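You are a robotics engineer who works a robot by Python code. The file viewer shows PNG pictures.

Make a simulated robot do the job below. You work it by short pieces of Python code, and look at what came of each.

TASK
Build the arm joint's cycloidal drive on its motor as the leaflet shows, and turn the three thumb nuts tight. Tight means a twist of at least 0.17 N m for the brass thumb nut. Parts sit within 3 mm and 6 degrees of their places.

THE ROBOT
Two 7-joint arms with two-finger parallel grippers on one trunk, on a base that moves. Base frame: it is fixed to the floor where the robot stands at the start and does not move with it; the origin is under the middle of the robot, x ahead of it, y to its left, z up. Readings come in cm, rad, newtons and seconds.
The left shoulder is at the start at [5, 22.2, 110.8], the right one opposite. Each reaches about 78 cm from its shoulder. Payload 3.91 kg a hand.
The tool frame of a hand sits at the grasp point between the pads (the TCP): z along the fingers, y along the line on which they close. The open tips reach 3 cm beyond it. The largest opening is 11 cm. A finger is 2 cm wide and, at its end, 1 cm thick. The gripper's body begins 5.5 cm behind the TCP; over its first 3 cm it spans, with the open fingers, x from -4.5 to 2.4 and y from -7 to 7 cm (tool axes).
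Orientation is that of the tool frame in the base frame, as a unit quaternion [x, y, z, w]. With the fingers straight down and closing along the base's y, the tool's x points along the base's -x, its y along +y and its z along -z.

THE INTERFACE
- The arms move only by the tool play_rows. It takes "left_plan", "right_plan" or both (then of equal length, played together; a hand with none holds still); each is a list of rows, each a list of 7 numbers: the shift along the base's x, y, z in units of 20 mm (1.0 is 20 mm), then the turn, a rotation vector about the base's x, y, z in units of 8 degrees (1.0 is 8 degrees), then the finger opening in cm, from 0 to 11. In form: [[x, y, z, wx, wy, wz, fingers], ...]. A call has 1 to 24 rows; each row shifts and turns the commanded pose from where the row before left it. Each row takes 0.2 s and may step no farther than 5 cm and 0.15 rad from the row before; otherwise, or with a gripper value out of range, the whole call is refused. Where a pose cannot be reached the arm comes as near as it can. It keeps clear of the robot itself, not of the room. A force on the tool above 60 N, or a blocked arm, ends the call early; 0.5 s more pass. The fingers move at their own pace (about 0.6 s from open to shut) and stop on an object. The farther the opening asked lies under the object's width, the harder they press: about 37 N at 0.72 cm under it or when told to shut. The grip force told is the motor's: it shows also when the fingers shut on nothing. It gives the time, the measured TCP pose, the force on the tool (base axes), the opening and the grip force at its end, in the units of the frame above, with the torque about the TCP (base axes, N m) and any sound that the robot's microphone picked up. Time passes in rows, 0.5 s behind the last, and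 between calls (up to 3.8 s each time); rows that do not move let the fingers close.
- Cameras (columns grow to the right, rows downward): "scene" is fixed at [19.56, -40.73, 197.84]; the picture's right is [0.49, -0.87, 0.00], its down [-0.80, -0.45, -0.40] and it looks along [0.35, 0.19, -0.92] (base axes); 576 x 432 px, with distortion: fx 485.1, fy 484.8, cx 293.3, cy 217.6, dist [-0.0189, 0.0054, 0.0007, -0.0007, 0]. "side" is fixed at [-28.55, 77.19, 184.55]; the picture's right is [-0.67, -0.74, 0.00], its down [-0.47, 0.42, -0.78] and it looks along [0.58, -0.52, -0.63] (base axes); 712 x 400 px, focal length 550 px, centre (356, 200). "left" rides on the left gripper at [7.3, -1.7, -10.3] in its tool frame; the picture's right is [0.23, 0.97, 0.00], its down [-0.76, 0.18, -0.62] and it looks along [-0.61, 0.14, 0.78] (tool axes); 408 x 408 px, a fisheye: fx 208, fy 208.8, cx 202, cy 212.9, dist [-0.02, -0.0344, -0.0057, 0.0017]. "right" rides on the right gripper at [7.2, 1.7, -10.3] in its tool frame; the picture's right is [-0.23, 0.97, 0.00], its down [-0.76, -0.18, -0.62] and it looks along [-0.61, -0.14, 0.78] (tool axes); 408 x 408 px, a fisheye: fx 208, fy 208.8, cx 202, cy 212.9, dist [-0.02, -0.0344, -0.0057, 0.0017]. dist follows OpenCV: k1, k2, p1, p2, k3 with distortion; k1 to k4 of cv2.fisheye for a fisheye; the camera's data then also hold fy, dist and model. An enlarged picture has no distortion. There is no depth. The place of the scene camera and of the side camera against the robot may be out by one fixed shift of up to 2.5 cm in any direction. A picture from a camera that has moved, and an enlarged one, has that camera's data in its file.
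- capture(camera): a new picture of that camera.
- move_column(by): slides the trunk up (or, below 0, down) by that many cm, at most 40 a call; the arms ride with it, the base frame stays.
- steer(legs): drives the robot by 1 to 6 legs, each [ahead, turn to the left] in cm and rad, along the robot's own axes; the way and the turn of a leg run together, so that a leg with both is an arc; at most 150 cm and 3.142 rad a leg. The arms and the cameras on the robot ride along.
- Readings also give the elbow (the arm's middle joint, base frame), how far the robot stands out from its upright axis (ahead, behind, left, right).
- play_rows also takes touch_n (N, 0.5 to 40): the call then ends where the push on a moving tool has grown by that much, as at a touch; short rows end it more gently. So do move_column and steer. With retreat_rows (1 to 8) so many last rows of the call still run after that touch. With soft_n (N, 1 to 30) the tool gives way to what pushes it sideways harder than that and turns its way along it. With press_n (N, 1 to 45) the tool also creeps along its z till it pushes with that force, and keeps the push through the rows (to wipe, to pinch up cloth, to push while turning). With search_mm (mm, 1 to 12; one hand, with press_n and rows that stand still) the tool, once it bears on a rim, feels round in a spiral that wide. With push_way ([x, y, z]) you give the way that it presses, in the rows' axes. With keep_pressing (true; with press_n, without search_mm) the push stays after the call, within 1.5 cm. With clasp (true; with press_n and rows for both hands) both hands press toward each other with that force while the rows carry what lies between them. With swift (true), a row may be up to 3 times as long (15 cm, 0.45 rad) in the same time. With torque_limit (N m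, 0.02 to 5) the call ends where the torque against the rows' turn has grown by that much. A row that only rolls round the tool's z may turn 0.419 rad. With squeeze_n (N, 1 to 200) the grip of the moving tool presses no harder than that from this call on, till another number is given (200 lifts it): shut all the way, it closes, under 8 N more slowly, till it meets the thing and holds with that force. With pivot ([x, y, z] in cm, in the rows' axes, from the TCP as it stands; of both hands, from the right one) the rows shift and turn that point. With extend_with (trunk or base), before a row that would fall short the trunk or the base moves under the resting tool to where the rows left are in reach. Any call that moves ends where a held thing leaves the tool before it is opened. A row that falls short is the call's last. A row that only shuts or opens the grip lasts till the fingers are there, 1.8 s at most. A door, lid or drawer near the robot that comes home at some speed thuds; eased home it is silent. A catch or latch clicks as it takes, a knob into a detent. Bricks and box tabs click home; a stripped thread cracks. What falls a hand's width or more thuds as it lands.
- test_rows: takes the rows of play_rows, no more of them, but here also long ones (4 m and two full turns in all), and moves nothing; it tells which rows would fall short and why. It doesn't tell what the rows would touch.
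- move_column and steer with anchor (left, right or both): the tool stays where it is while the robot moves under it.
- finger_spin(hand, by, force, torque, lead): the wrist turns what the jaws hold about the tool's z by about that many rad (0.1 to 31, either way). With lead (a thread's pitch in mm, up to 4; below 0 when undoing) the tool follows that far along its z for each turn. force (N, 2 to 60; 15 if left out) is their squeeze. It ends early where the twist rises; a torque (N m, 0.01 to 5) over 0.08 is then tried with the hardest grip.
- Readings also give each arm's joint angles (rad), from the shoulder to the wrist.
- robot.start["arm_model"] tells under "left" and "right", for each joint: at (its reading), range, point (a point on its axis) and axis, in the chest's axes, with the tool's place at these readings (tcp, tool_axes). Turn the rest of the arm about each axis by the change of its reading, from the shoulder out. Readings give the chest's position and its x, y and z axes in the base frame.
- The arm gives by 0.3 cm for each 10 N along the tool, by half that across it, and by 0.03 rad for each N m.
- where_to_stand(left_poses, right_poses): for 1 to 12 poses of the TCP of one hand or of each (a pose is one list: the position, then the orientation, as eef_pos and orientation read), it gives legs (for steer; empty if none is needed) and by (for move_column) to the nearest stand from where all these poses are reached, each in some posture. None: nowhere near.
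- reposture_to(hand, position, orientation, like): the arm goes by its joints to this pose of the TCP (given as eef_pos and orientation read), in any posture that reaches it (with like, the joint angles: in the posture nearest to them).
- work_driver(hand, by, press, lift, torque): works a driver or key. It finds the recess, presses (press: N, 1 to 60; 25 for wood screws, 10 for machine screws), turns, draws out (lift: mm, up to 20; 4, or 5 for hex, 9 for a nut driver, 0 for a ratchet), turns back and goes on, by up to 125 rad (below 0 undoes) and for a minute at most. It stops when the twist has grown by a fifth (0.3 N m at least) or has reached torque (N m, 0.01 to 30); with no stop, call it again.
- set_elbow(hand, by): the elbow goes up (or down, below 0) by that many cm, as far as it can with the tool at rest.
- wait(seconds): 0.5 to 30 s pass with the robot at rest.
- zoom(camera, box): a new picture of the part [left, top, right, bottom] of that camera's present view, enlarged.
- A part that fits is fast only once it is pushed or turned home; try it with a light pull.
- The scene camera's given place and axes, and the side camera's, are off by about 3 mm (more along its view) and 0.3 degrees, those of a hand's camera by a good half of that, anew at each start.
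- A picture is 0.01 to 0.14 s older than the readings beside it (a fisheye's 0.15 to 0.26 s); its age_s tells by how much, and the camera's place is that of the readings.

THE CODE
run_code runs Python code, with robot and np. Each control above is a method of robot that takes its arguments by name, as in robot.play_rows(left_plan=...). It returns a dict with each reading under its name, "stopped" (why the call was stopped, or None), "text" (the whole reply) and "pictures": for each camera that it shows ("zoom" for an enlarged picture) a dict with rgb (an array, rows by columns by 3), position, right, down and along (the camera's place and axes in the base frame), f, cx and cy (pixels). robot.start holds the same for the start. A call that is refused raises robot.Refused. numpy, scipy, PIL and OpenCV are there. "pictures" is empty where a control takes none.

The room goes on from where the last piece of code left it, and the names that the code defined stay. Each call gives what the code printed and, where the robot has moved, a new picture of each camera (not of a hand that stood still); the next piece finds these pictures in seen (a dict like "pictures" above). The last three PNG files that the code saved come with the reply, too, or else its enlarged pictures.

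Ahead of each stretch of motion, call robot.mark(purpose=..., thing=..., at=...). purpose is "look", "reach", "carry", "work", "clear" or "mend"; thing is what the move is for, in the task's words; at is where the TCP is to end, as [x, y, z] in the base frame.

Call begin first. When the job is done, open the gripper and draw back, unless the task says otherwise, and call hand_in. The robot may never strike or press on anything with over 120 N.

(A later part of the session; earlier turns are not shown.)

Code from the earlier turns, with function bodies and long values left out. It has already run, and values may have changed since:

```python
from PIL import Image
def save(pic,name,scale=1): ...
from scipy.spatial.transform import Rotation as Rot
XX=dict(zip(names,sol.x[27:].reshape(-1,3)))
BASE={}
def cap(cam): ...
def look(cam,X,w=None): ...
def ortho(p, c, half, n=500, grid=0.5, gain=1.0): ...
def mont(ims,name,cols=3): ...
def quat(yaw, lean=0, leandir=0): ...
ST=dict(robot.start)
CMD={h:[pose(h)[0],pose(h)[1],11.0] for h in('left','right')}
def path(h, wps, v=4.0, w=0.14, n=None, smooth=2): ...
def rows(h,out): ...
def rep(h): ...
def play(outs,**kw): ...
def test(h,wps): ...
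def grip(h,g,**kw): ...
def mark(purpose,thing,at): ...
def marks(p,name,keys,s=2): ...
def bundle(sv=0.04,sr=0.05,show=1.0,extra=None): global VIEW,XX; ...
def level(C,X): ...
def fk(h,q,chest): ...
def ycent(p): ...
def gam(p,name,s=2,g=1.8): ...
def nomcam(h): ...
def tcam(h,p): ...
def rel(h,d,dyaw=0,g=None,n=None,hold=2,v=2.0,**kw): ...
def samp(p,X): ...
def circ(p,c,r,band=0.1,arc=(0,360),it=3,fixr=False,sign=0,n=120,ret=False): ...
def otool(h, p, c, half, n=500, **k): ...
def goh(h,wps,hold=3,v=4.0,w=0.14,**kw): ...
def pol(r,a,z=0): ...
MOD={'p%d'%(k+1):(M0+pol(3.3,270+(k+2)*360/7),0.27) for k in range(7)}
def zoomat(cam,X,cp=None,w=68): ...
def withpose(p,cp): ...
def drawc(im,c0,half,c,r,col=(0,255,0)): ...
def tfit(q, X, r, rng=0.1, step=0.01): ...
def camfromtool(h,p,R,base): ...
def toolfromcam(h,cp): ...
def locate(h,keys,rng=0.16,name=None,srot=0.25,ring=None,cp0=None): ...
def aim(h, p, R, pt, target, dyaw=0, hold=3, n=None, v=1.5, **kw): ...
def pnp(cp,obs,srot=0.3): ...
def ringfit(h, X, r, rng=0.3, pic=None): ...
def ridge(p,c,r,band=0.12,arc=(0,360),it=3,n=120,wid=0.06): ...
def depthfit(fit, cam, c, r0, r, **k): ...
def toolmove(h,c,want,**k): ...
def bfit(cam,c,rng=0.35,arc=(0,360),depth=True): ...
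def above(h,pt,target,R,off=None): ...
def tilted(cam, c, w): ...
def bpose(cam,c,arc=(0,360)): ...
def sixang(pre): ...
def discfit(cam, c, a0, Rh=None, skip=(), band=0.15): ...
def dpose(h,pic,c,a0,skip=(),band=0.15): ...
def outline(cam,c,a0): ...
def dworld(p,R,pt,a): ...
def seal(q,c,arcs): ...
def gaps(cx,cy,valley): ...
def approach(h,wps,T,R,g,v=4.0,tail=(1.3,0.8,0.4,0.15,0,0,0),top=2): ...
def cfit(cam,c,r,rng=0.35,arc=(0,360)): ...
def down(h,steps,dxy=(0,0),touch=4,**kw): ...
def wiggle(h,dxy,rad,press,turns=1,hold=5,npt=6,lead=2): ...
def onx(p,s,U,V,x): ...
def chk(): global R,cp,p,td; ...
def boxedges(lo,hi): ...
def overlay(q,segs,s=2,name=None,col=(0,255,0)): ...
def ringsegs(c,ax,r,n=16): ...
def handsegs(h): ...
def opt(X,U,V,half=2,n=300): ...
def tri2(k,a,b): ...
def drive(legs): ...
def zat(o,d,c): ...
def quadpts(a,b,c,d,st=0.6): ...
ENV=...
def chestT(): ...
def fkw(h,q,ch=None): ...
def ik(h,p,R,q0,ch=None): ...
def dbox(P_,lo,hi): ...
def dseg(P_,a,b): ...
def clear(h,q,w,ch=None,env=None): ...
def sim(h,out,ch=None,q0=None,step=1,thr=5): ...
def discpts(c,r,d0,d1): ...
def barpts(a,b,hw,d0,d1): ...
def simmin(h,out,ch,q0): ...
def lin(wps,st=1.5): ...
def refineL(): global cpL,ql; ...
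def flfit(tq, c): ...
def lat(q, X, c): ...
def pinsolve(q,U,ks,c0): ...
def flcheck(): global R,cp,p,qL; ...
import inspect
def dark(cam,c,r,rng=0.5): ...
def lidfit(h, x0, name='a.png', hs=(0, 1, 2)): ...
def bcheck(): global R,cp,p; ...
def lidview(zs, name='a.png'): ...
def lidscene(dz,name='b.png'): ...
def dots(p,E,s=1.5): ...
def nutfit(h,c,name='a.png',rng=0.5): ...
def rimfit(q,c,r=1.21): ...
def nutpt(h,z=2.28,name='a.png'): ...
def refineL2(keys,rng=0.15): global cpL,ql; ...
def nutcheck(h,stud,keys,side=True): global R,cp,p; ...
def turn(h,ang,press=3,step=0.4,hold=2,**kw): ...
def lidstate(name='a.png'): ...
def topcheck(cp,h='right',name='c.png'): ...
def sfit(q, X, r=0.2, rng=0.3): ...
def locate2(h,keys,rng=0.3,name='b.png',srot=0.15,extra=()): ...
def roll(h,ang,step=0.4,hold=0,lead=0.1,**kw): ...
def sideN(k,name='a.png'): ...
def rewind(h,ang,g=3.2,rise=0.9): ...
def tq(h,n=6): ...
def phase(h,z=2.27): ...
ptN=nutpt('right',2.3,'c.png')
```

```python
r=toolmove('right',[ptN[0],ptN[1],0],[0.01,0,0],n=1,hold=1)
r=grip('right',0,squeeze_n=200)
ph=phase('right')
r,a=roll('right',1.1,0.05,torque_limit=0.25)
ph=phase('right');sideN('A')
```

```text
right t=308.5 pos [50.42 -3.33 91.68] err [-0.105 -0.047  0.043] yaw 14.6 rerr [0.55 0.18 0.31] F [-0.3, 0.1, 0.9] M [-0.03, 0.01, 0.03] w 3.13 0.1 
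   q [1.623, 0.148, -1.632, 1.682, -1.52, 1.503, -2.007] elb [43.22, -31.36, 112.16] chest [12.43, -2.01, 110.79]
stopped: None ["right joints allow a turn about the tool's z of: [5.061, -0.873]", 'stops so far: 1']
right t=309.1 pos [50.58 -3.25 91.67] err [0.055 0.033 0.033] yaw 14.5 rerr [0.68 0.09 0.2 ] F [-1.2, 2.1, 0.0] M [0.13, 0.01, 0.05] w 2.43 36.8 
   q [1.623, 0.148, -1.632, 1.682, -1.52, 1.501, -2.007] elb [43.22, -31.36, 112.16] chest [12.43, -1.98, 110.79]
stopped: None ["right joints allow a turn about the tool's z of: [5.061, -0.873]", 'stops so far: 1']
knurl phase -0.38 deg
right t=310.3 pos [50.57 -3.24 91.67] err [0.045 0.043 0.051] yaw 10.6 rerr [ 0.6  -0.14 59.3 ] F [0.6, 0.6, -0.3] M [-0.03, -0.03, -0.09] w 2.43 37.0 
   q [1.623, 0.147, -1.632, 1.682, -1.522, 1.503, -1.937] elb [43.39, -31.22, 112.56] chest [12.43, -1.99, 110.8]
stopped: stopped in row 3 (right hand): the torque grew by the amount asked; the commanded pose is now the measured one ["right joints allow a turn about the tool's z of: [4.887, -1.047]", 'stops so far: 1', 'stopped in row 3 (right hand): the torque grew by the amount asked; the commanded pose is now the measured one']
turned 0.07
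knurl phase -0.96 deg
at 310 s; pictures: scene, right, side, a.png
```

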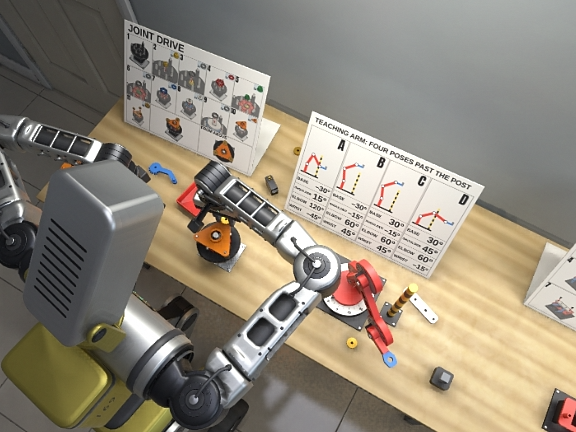

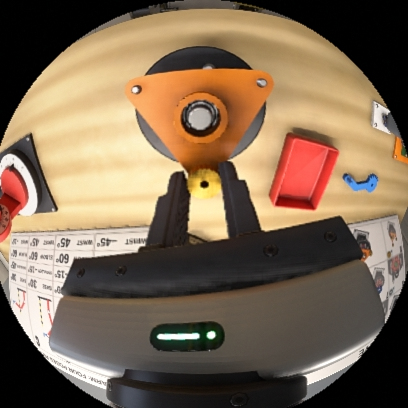

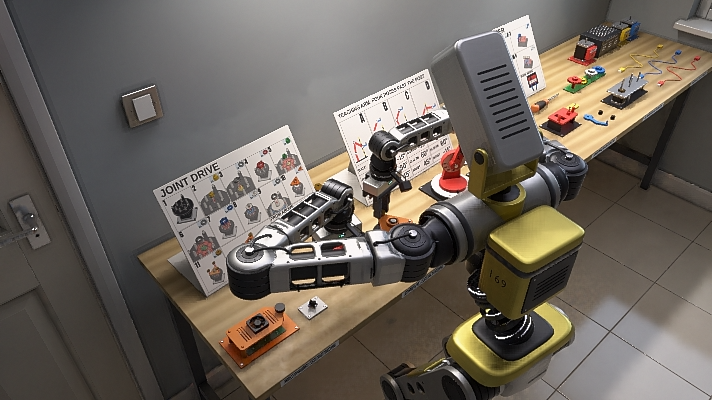

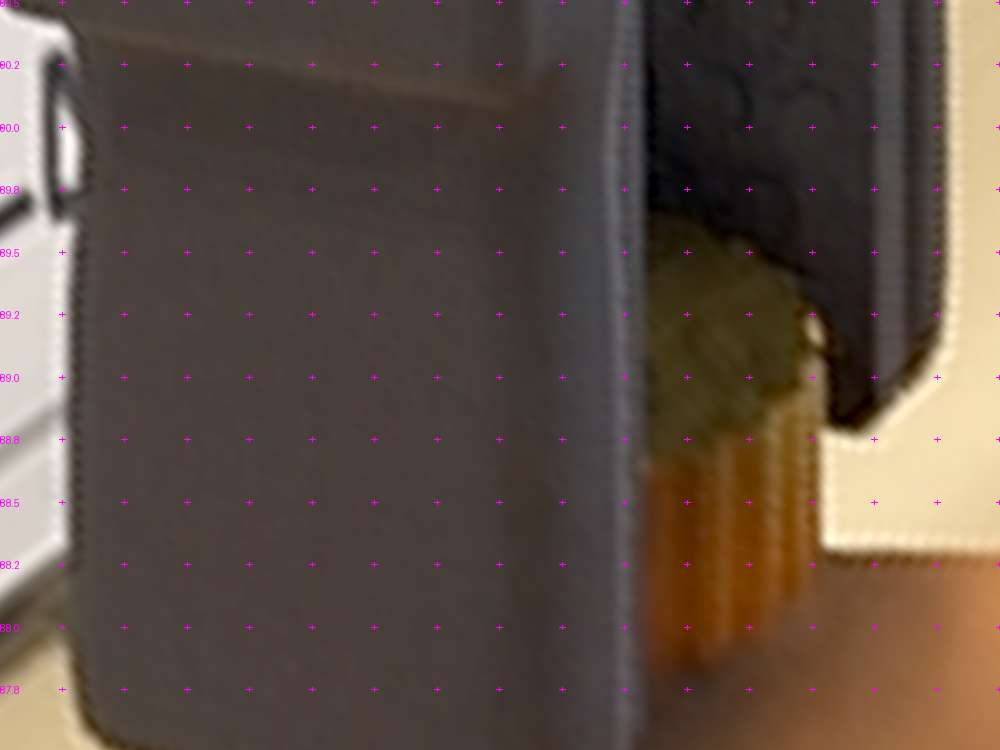

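```python
print(np.array(robot.start['arm_model']['right']['range']));print(np.array(robot.start['arm_model']['left']['range']))
N2=XX['N2'].copy()
print('z axis for lean 25, dir 330:',quat(-30,25,330).apply([0,0,1]),'x',quat(-30,25,330).apply([1,0,0]))
q0=np.array(ST['right_joint angles'])
for lean in (15,20,25,30):
  for yaw in (-30,):
    Rl=quat(yaw,lean,yaw);zt=Rl.apply([0,0,1])
    if zt[:2]@[np.cos(np.radians(yaw)),np.sin(np.radians(yaw))]<0: Rl=quat(yaw,lean,yaw+180);zt=Rl.apply([0,0,1])
    tip=np.r_[N2[:2],77.9+np.sin(np.radians(lean))+0.2]+0.0
    tip[:2]+=zt[:2]/-zt[2]*(78.87-tip[2])
    G=tip-3.0*zt
    o=lin([(CMD['right'][0]+[0,0,2],CMD['right'][1]),([42,-22,93],quat(yaw)),(G-6*zt+[0,2,0],Rl),(G-3*zt,Rl),(G,Rl)])
    qq,e,w=simmin('right',o,None,q0);print(lean,yaw,G,zt,e,w,qq.round(2),fkw('right',qq)[2][3],clear('right',qq,3.4)['teach'])
a=look('scene',N2+[0,0,5],70);save(a,'a.png',2)
b=look('right',N2+[0,0,6],90);gam(b,'b.png',2,1.3)
```

```text
[[-1.152  2.967]
 [-0.401  2.566]
 [-2.566  2.566]
 [ 0.035  2.513]
 [-2.862  2.862]
 [-2.007  2.007]
 [-3.002  3.002]]
[[-1.152  2.967]
 [-0.401  2.566]
 [-2.566  2.566]
 [ 0.035  2.513]
 [-2.862  2.862]
 [-2.007  2.007]
 [-3.002  3.002]]
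z axis for lean 25, dir 330: [ 0.366 -0.211 -0.906] x [-0.785  0.453 -0.423]
15 -30 [ 40.713 -43.172  81.257] [ 0.224 -0.129 -0.966] 0.0 (0.4, 'teach', 'bump', array([ 40. , -42.8,  84.2])) [ 1.48  1.52 -1.92  2.22 -2.11  1.13 -1.91] [ 13.235 -54.493 109.828] (0.4, 'bump')
20 -30 [ 40.513 -43.057  81.261] [ 0.296 -0.171 -0.94 ] 0.0 (1.3, 'teach', 'bump', array([ 39.9, -42.7,  83.1])) [ 1.47  1.55 -1.95  2.28 -2.26  1.1  -1.82] [ 12.417 -54.454 109.821] (1.3, 'bump')
25 -30 [ 40.309 -42.939  81.242] [ 0.366 -0.211 -0.906] 0.9 (2.2, 'motor', 'fing', array([49.9, -4.6, 93.6])) [ 1.45  1.57 -1.99  2.33 -2.42  1.08 -1.73] [ 11.785 -54.408 109.793] (2.2, 'bump')
30 -30 [ 40.103 -42.82   81.198] [ 0.433 -0.25  -0.866] 3.1 (2.2, 'motor', 'fing', array([49.9, -4.6, 93.6])) [ 1.43  1.58 -2.03  2.37 -2.59  1.07 -1.62] [ 11.332 -54.365 109.741] (2.9, 'bump')
at 310 s; pictures: a.png, b.png
```

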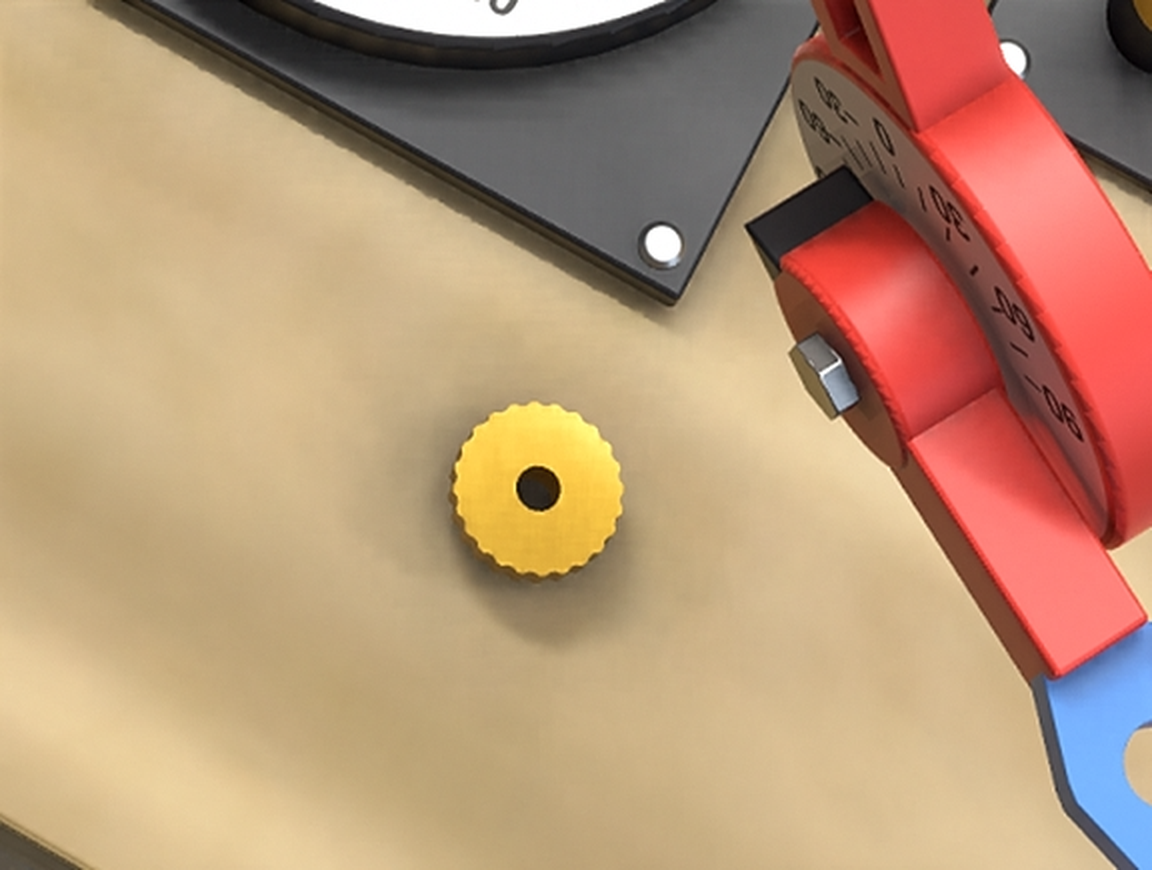

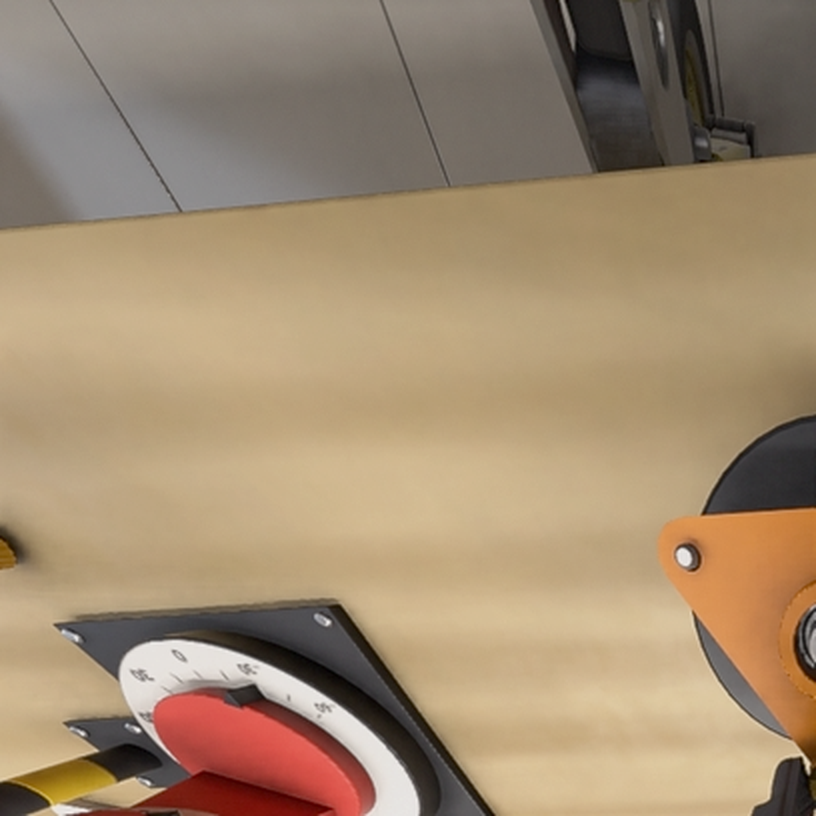

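```python
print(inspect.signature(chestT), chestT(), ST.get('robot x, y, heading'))
print({k:(v.min(0).round(1),v.max(0).round(1)) for k,v in ENV.items()})
N3=np.array([81.2,-5.97,79.27])
def chest_at(x,y,hd,z): 
    Rb=Rot.from_euler('z',hd,degrees=True);return (np.array([x,y,z])+Rb.apply([-0.42,0.15,0]),Rb)
qL0=np.array(ST['left_joint angles']);ch0=chestT()
def carried(h,ch):
    c0,R0=ch0;p,R=CMD[h][0],CMD[h][1];return ch[0]+ch[1].apply(R0.inv().apply(p-c0)),ch[1]*R0.inv()*R
for (x,y,hd,z) in [(14.5,-2.2,-25,110.8),(14.5,-2.2,-32,110.8),(14.5,-2.2,-40,110.8),(14.5,-6,-25,110.8),(14.5,-6,-32,110.8),(14.5,-10,-25,110.8),(14.5,-2.2,-32,104),(14.5,-8,-20,104),(14.5,-8,-12,102)]:
    ch=chest_at(x,y,hd,z);p,R=carried('left',ch);p[2]=96
    G=N3+[0,0,2.25]
    o=lin([(p,R),([60,-2,93],quat(0)),([68,-4.3,88],quat(0)),([79.5,-5.0,86],quat(0)),(G+[0,0,2.2],quat(0)),(G,quat(0))])
    q,e,w=simmin('left',o,ch,qL0);sh=fkw('left',q,ch)[2]
    res=[]
    for k in 'BC':
        T=MOD[k][0]+[0,0,3.3];o2=lin([(G,quat(0)),([68,-4.3,88],quat(0)),([60,-2,95],quat(0)),(T+[0,0,2],quat(100)),(T,quat(100))]);q2,e2,w2=simmin('left',o2,ch,q);res.append((k,e2,round(q2[3],2)))
    print((x,y,hd,z),'e',e,w,'q4 %.2f'%q[3],'sh',sh[1].round(1),'elb',sh[3].round(0),res)
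```

```text
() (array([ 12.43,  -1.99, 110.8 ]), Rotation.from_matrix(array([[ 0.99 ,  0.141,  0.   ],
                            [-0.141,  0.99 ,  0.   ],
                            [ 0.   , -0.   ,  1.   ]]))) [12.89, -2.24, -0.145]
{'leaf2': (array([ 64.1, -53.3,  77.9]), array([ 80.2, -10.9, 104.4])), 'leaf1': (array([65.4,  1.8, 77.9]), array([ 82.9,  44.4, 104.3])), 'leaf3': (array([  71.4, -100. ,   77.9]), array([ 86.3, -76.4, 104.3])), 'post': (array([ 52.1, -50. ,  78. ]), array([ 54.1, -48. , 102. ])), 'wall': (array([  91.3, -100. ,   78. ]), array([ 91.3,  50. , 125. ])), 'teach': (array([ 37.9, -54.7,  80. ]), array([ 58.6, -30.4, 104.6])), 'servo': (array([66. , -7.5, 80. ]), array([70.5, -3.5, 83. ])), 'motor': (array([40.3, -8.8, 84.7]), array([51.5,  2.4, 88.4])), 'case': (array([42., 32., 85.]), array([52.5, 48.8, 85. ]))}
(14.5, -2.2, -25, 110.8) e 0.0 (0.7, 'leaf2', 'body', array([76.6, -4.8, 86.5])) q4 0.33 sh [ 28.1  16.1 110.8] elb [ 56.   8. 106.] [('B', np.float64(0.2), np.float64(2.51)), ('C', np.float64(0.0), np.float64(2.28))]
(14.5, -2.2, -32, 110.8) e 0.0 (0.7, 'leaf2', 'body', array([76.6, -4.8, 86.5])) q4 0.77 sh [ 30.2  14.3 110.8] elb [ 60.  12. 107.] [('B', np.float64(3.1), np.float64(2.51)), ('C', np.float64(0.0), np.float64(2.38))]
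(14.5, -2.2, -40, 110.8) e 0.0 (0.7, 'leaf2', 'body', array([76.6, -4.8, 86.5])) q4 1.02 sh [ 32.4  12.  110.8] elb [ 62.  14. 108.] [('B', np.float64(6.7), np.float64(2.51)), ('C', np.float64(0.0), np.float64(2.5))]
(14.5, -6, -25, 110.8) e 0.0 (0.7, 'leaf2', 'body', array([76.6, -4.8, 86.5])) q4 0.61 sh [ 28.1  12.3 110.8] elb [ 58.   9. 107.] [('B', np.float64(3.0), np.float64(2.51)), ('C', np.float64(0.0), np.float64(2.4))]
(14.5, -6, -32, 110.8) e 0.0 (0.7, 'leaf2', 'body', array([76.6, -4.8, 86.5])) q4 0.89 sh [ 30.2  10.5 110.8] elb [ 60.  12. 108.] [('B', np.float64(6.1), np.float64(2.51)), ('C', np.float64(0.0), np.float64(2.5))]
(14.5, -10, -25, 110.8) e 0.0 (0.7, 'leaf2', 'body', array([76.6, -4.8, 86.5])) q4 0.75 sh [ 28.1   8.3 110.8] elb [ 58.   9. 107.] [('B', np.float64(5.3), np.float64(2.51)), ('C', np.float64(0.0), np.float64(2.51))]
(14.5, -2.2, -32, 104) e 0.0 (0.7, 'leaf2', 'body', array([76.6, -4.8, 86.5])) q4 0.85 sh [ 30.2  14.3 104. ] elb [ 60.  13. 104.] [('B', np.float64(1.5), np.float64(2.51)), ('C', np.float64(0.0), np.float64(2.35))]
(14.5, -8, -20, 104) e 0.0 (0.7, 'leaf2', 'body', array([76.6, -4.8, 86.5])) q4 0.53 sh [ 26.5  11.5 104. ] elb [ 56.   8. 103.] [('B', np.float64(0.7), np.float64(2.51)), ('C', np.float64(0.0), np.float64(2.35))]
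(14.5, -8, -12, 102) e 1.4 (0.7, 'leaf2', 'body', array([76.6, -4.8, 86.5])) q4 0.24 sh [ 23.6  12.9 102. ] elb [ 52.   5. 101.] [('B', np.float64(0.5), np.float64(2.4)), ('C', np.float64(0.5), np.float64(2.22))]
at 310 s; pictures: none, as the robot has not moved
```

```python
Rl=quat(-30,25,330);zt=Rl.apply([0,0,1])
tip=np.r_[N2[:2],77.9+0.42+0.2];tip[:2]+=zt[:2]/-zt[2]*(78.87-tip[2]);G2=tip-3.0*zt
PRE=G2-2.7*zt+[0.05,0.05,0.1]
pR=CMD['right'][0].copy();R0=CMD['right'][1]
oR=[[pR,R0,3.3],[pR+[0,0,0.6],R0,3.3]];sv=CMD['right'];CMD['right']=oR[-1]
oR+=path('right',[(pR+[0,0,2.2],R0,3.3),([46,-16,93],quat(-15,5,330),3.5),([40,-31,88.5],quat(-30,20,330),3.6),(PRE+[-0.6,3.5,1.2],Rl,3.6),(PRE,Rl,3.6)],v=3.6);oR+=[oR[-1]]*3;CMD['right']=sv
q=sim('right',oR,step=2,thr=7);q=sim('right',[[G2,Rl,3.4]],q0=q,thr=7);print(q)
oL=[CMD['left']]*3+path('left',[([47,21,91],None,None)],n=6)
print(robot.test_rows(right_plan=rows('right',oR+[[G2,Rl,3.4]]))['text'],len(oR))
for y in(-38,-36,-34):
    qq,e=ik('right',[40.5,y,81.5],quat(-30),q);print(y,clear('right',qq,3.4)['teach'],qq.round(2))
```

```text
0 [50.5 -3.3 91.6] yaw 10 e 0.0 elb [ 43. -31. 112.] q7 -1.93 {'teach': (6.8, 'elb'), 'motor': (0.2, 'fing')}
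2 [50.2 -4.1 93.4] yaw 10 e 0.0 elb [ 43. -32. 113.] q7 -1.93 {'motor': (2.0, 'fing')}
4 [48.3 -9.5 93.4] yaw -2 e 0.0 elb [ 41. -37. 114.] q7 -1.69 {'teach': (6.7, 'elb'), 'motor': (3.9, 'fing')}
6 [ 46.1 -15.6  92.9] yaw -14 e 0.0 elb [ 38. -43. 114.] q7 -1.49 {'motor': (5.6, 'fing')}
8 [ 43.8 -21.6  91.3] yaw -20 e 0.0 elb [ 33. -48. 113.] q7 -1.39 {}
10 [ 41.4 -27.4  89.6] yaw -26 e 0.0 elb [ 27. -52. 112.] q7 -1.36 {}
12 [ 39.7 -33.3  87.4] yaw -30 e 1.0 elb [ 19. -54. 111.] q7 -1.46 {'teach': (5.7, 'fing')}
14 [ 39. -39.  85.] yaw -30 e 0.0 elb [ 12. -54. 110.] q7 -1.65 {'teach': (4.5, 'bump')}
16 [ 39.4 -42.3  83.8] yaw -30 e 0.0 elb [ 10. -54. 110.] q7 -1.77 {'teach': (2.3, 'bump')}
18 [ 39.4 -42.3  83.8] yaw -30 e 0.0 elb [ 10. -54. 110.] q7 -1.77 {'teach': (2.3, 'bump')}
19 [ 39.4 -42.3  83.8] yaw -30 e 0.0 elb [ 10. -54. 110.] q7 -1.77 {'teach': (2.3, 'bump')}
0 [ 40.3 -42.9  81.2] yaw -30 e 0.0 elb [ 12. -54. 110.] q7 -1.73 {'teach': (2.2, 'bump')}
[ 1.513  1.569 -2.046  2.329 -2.422  1.08  -1.726]
right hand would fall short: row 12, 13, 14 (row 12: joint 4 at its end (1 is at the shoulder); short by 1.9 cm and 0.035 rad; another posture of the arm reaches the last pose; with extend_with the robot looks for a place from which the rows are in reach) 20
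-38 (2.2, 'bump') [ 1.58  1.34 -1.97  2.16 -1.79  1.25 -1.91]
-36 (3.6, 'fing') [ 1.58  1.3  -1.97  2.19 -1.81  1.25 -1.83]
-34 (4.4, 'fing') [ 1.57  1.24 -1.97  2.22 -1.82  1.25 -1.74]
at 310 s; pictures: scene, side
```

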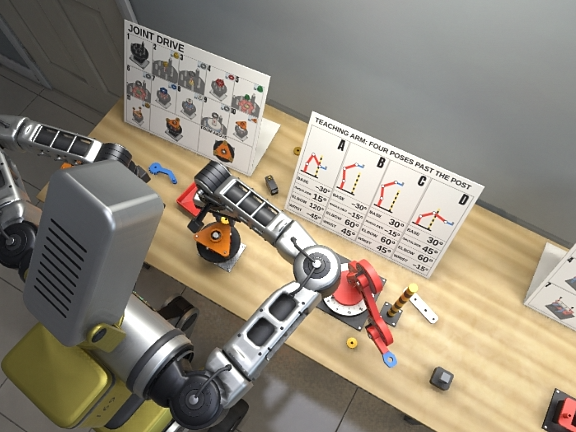

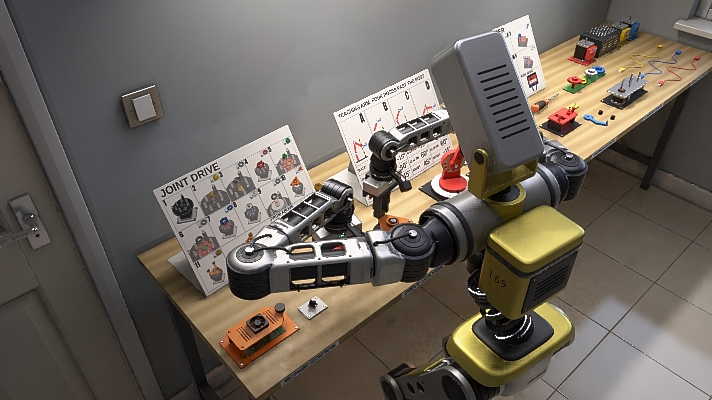

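```python
oR=[[pR,R0,3.3],[pR+[0,0,0.7],R0,3.3]];sv=CMD['right'];CMD['right']=oR[-1]
oR+=path('right',[(pR+[0,0,2.4],R0,3.3),([47,-15,92.6],quat(-15),3.5),([42,-29,86],quat(-30,5,330),3.6),([39.9,-37,84.2],quat(-30,16,330),3.6),(PRE,Rl,3.6)],v=3.6,w=0.11);oR+=[oR[-1]]*3;CMD['right']=sv
q=sim('right',oR,step=2,thr=7)
print(robot.test_rows(right_plan=rows('right',oR+[[G2,Rl,3.4]]))['text'],len(oR))
```

```text
0 [50.5 -3.3 91.6] yaw 10 e 0.0 elb [ 43. -31. 112.] q7 -1.93 {'teach': (6.8, 'elb'), 'motor': (0.2, 'fing')}
2 [50.3 -4.  93.5] yaw 10 e 0.0 elb [ 43. -32. 113.] q7 -1.93 {'motor': (2.1, 'fing')}
4 [48.9 -8.8 93.4] yaw -2 e 0.0 elb [ 41. -37. 113.] q7 -1.73 {'teach': (6.4, 'elb'), 'motor': (3.2, 'fing')}
6 [ 47.1 -14.4  92.5] yaw -14 e 0.0 elb [ 38. -42. 113.] q7 -1.57 {'motor': (5.0, 'fing')}
8 [ 45.1 -20.2  90.1] yaw -21 e 0.0 elb [ 34. -47. 112.] q7 -1.51 {}
10 [ 43.  -26.2  87.4] yaw -27 e 0.0 elb [ 29. -51. 111.] q7 -1.50 {}
12 [ 41.1 -32.4  85.3] yaw -30 e 0.0 elb [ 22. -54. 110.] q7 -1.58 {'teach': (4.8, 'fing')}
14 [ 39.8 -38.6  84.1] yaw -30 e 0.0 elb [ 14. -55. 110.] q7 -1.70 {'teach': (3.4, 'fing')}
16 [ 39.4 -42.3  83.8] yaw -30 e 0.0 elb [ 10. -54. 110.] q7 -1.77 {'teach': (2.3, 'bump')}
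18 [ 39.4 -42.3  83.8] yaw -30 e 0.0 elb [ 10. -54. 110.] q7 -1.77 {'teach': (2.3, 'bump')}
19 [ 39.4 -42.3  83.8] yaw -30 e 0.0 elb [ 10. -54. 110.] q7 -1.77 {'teach': (2.3, 'bump')}
every row is in reach 20
at 310 s; pictures: scene, side
```

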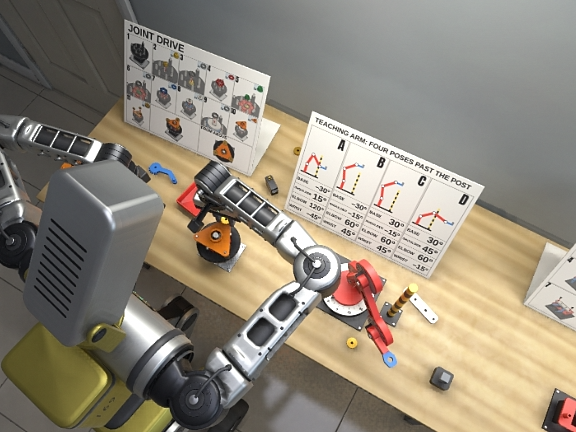

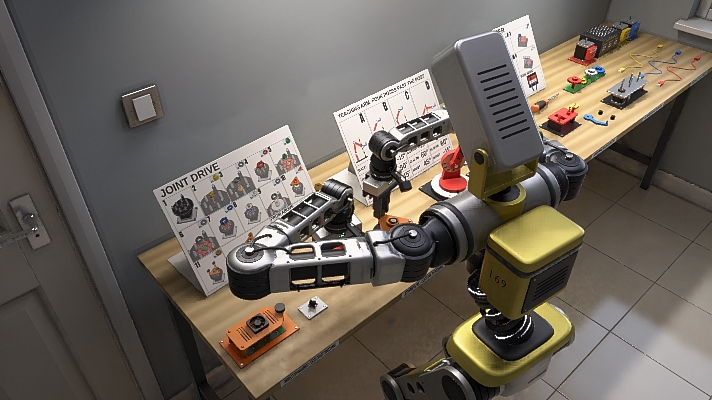

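```python
mark('clear','thumb nut 1',pR)
play({'right':oR[:1]})
mark('reach','thumb nut 2',PRE)
r=play({'right':oR[1:],'left':oL})
def wcam(h):
    cap(h);return camfromtool(h,np.array(ST[h+'_eef_pos']),Rot.from_quat(ST[h+'_orientation']),BASE[h])
def nutworld(h,c,name='a.png',rng=0.5):
    cw=camfromtool(h,CMD[h][0],Rot.from_quat(ST[h+'_orientation']),(cap(h),BASE[h])[1])
    q=withpose(zoomat(h,np.array(c,float),cw,68),cw);hc,hr,hi=dark(q,c,0.325,rng);c2,rm,am=rimfit(q,hc);o=np.array(q['position']);pt=o+(hc-o)*1.222/rm
    print('nut (cmd frame)',pt,'hole',hr,hi,'rim',c2-hc,rm,am)
    mont([drawc(ortho(q,hc,1.8,700,grid=0),hc,1.8,hc,hr),Image.fromarray(np.asarray(q['rgb']).astype(np.uint8)).resize((700,700),Image.LANCZOS)],name);return pt
n2=nutworld('right',N2+[0.05,0.05,0.1])
a=look('scene',N2+[0,0,8],100);save(a,'b.png',1.6)
a=look('side',N2+[0,0,8],120);save(a,'c.png',1.5)
```

```text
right t=310.9 pos [50.57 -3.24 91.67] err [0.045 0.043 0.034] yaw 10.7 rerr [0.45 0.16 0.31] F [-0.4, -0.1, 0.7] M [-0.01, -0.03, 0.0] w 3.28 0.0 
   q [1.623, 0.147, -1.632, 1.682, -1.522, 1.503, -1.937] elb [43.39, -31.22, 112.56] chest [12.43, -2.0, 110.79]
stopped: None ["right joints allow a turn about the tool's z of: [4.887, -1.047]", 'stops so far: 1']
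right t=314.8 pos [ 39.35 -42.27  83.72] err [-0.022  0.049 -0.066] yaw -29.6 rerr [0.5  0.04 0.57] F [-0.6, -0.1, -0.2] M [0.03, 0.02, 0.0] w 3.6 0.1 
   q [1.429, 1.641, -1.873, 2.414, -2.347, 1.14, -1.784] elb [9.55, -54.17, 110.13] chest [12.54, -2.07, 110.54]
left t=314.8 pos [47.23 21.01 91.09] err [0.23 0.01 0.09] yaw -11.8 rerr [ 0.05 -0.58  0.18] F [0.3, 0.1, 0.9] M [0.01, 0.02, 0.02] w 3.29 0.0 
   q [1.721, 1.342, -1.751, 2.34, -1.576, 1.52, -2.211] elb [33.21, 46.16, 111.43] chest [12.54, -2.07, 110.54]
stopped: None ["left joints allow a turn about the tool's z of: [0.698, -5.061]", "right joints allow a turn about the tool's z of: [4.712, -1.222]", 'stops so far: 1']
nut (cmd frame) [ 41.37  -43.619  79.292] hole 0.3226 1.0 rim [-0.002  0.001  0.   ] 1.2146 0.0272
at 315 s; pictures: scene, right, left, side, a.png, b.png, c.png
```

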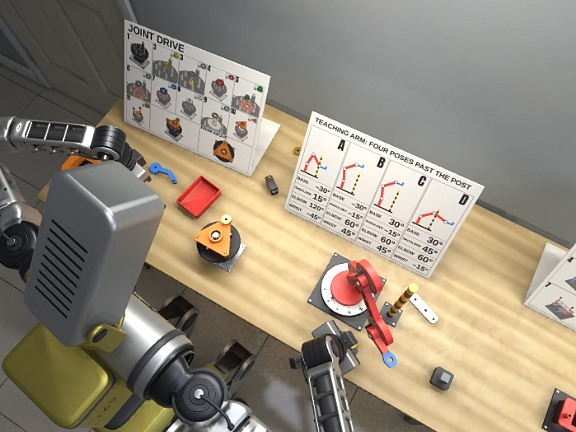

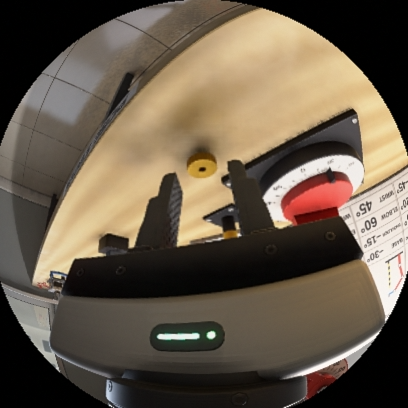

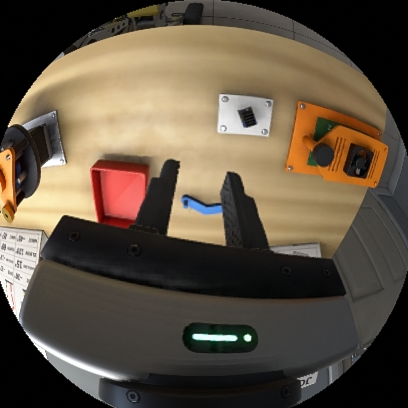

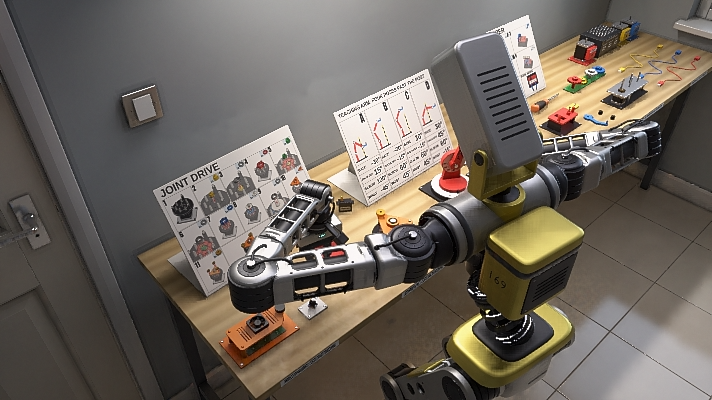

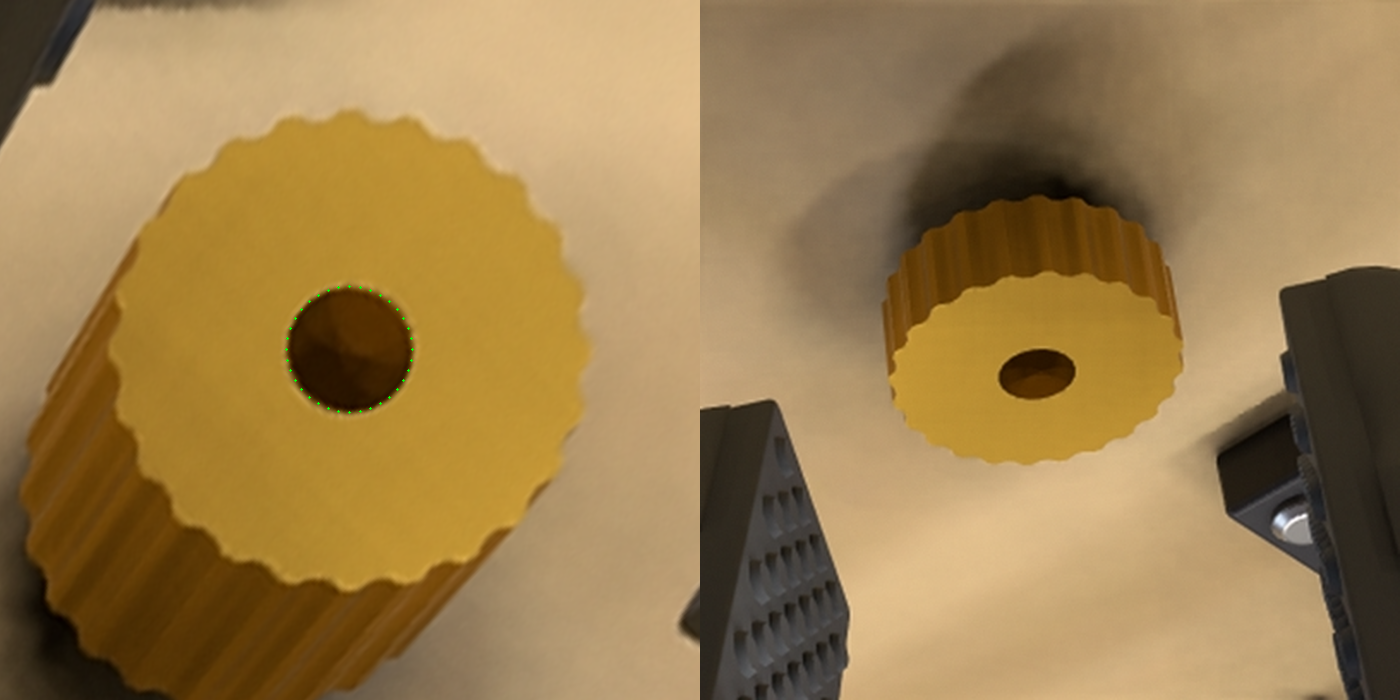

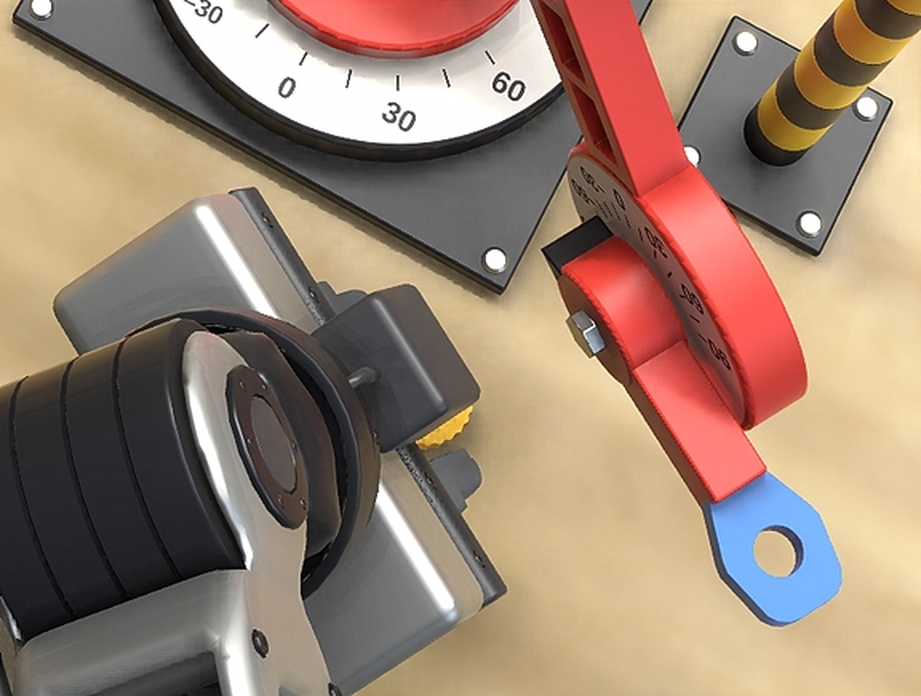

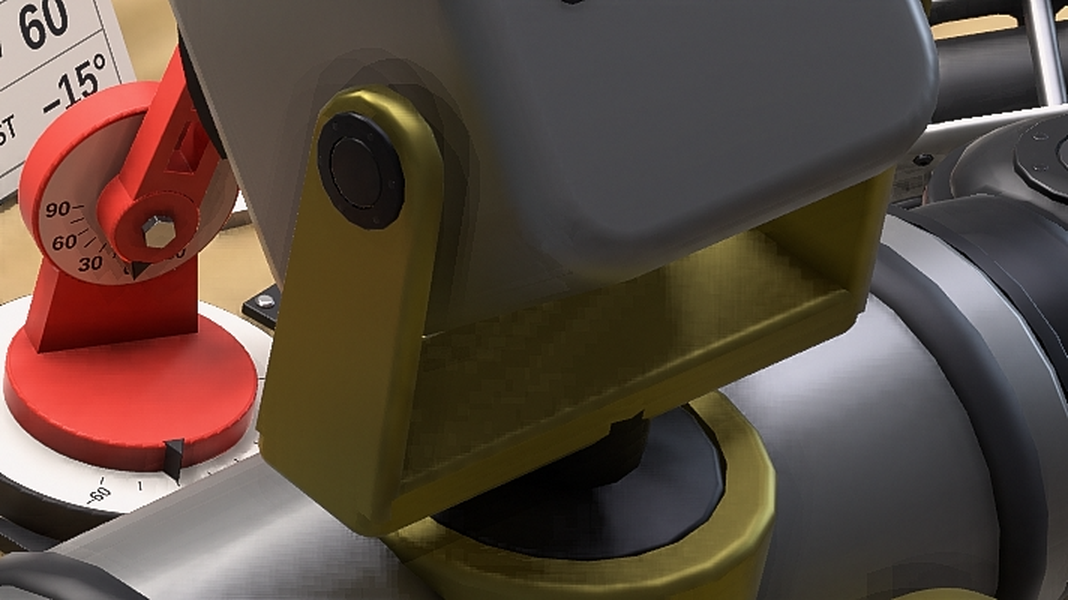

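```python
G=G2+(n2-N2)+[0,0,0.05]
mark('reach','thumb nut 2',G)
o=path('right',[(G,None,3.3)],n=5);r=play({'right':o+[o[-1]]*2})
n2b=nutworld('right',n2)
print('in tool',CMD['right'][1].inv().apply(n2b-CMD['right'][0]),'low corner above table',CMD['right'][0][2]+3*zt[2]-0.42-(n2b[2]-1.37))
for y in(-37,-36,-35):
    D=np.array([-0.6,y+43.6,0.3]);print(y,robot.test_rows(right_plan=rows('right',[[G+D,Rl,0],[np.array([40.8,y,81.6]),quat(-30),3.3]]))['text'])
```

```text
right t=316.3 pos [ 40.46 -43.11  81.43] err [ 0.047 -0.044  0.107] yaw -29.6 rerr [0.5  0.04 0.57] F [0.5, 0.7, -0.1] M [0.0, -0.02, -0.02] w 3.39 0.1 
   q [1.386, 1.583, -1.902, 2.337, -2.402, 1.075, -1.752] elb [11.69, -54.54, 109.73] chest [12.54, -2.07, 110.54]
stopped: None ["right joints allow a turn about the tool's z of: [4.712, -1.222]", 'stops so far: 1']
nut (cmd frame) [ 41.405 -43.731  79.124] hole 0.3182 1.0 rim [-0.002  0.001  0.   ] 1.1979 0.0276
in tool [-0.15  -0.079  2.497] low corner above table 0.4307982761362297
-37 every row is in reach
-36 every row is in reach
-35 every row is in reach
at 316 s; pictures: scene, right, side, a.png
```

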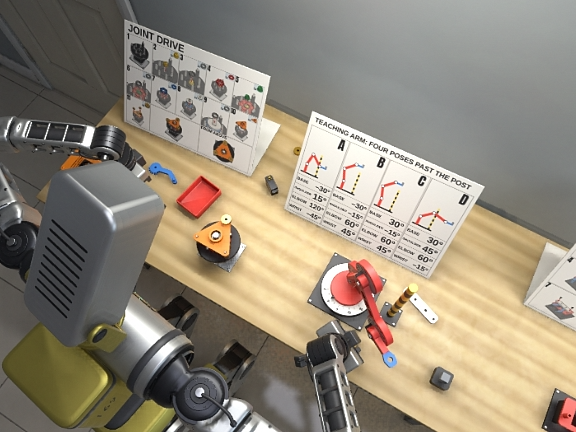

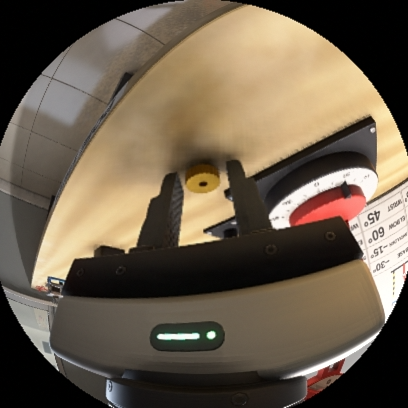

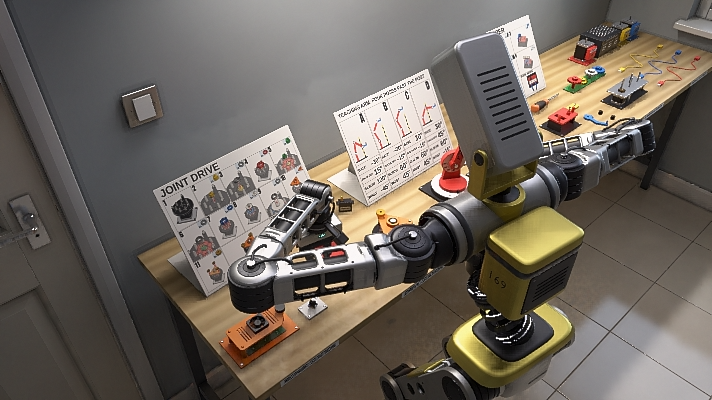

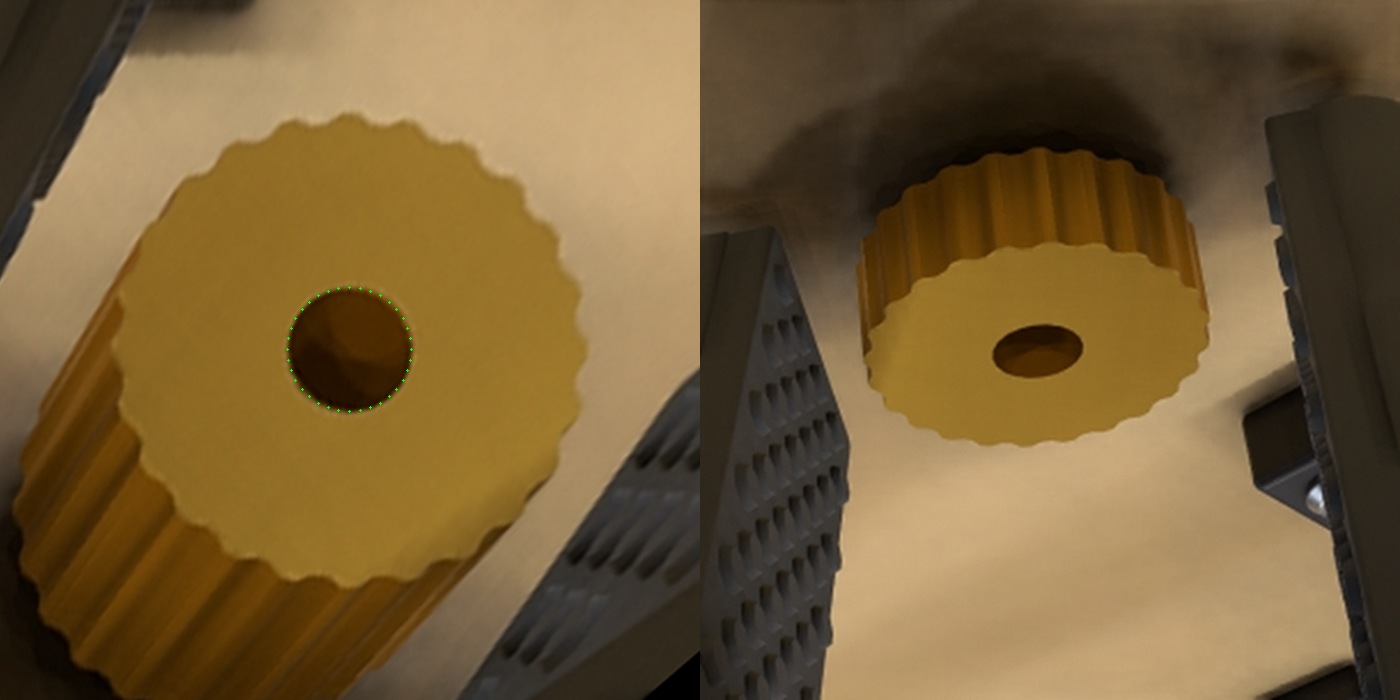

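```python
r=rel('right',[0,0,-0.13],g=0,n=1,hold=4,squeeze_n=18)
pG=CMD['right'][0].copy();D=np.array([-0.6,7.4,0])
mark('carry','thumb nut 2',pG+D)
o=path('right',[(pG+[0,0.2,0.6],None,None),(pG+D+[0,-0.3,0.7],None,None),(pG+D+[0,0,0.35],None,None)],v=2.2);r=play({'right':o+[o[-1]]})
n2c=nutworld('right',n2b+D+[0,0,0.4])
```

```text
right t=317.4 pos [ 40.36 -42.98  81.3 ] err [-0.053  0.086  0.107] yaw -29.7 rerr [0.49 0.02 0.54] F [-0.4, 0.7, 0.6] M [0.03, -0.02, 0.01] w 2.39 16.5 
   q [1.382, 1.581, -1.904, 2.334, -2.405, 1.073, -1.749] elb [11.69, -54.54, 109.73] chest [12.54, -2.06, 110.54]
stopped: None ["right joints allow a turn about the tool's z of: [4.712, -1.222]", 'stops so far: 1']
right t=319.3 pos [ 39.77 -35.57  81.55] err [-0.043  0.096  0.007] yaw -29.7 rerr [0.49 0.02 0.54] F [0.6, 0.6, -0.2] M [0.02, 0.01, -0.01] w 2.39 16.4 
   q [1.414, 1.363, -1.993, 2.471, -2.515, 1.274, -1.431] elb [17.94, -54.36, 108.68] chest [12.59, -2.03, 110.68]
stopped: None ["right joints allow a turn about the tool's z of: [4.538, -1.571]", 'stops so far: 1']
nut (cmd frame) [ 40.779 -36.211  79.46 ] hole 0.3224 1.0 rim [0.    0.007 0.   ] 1.2128 0.0245
at 319 s; pictures: scene, right, side, a.png
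```

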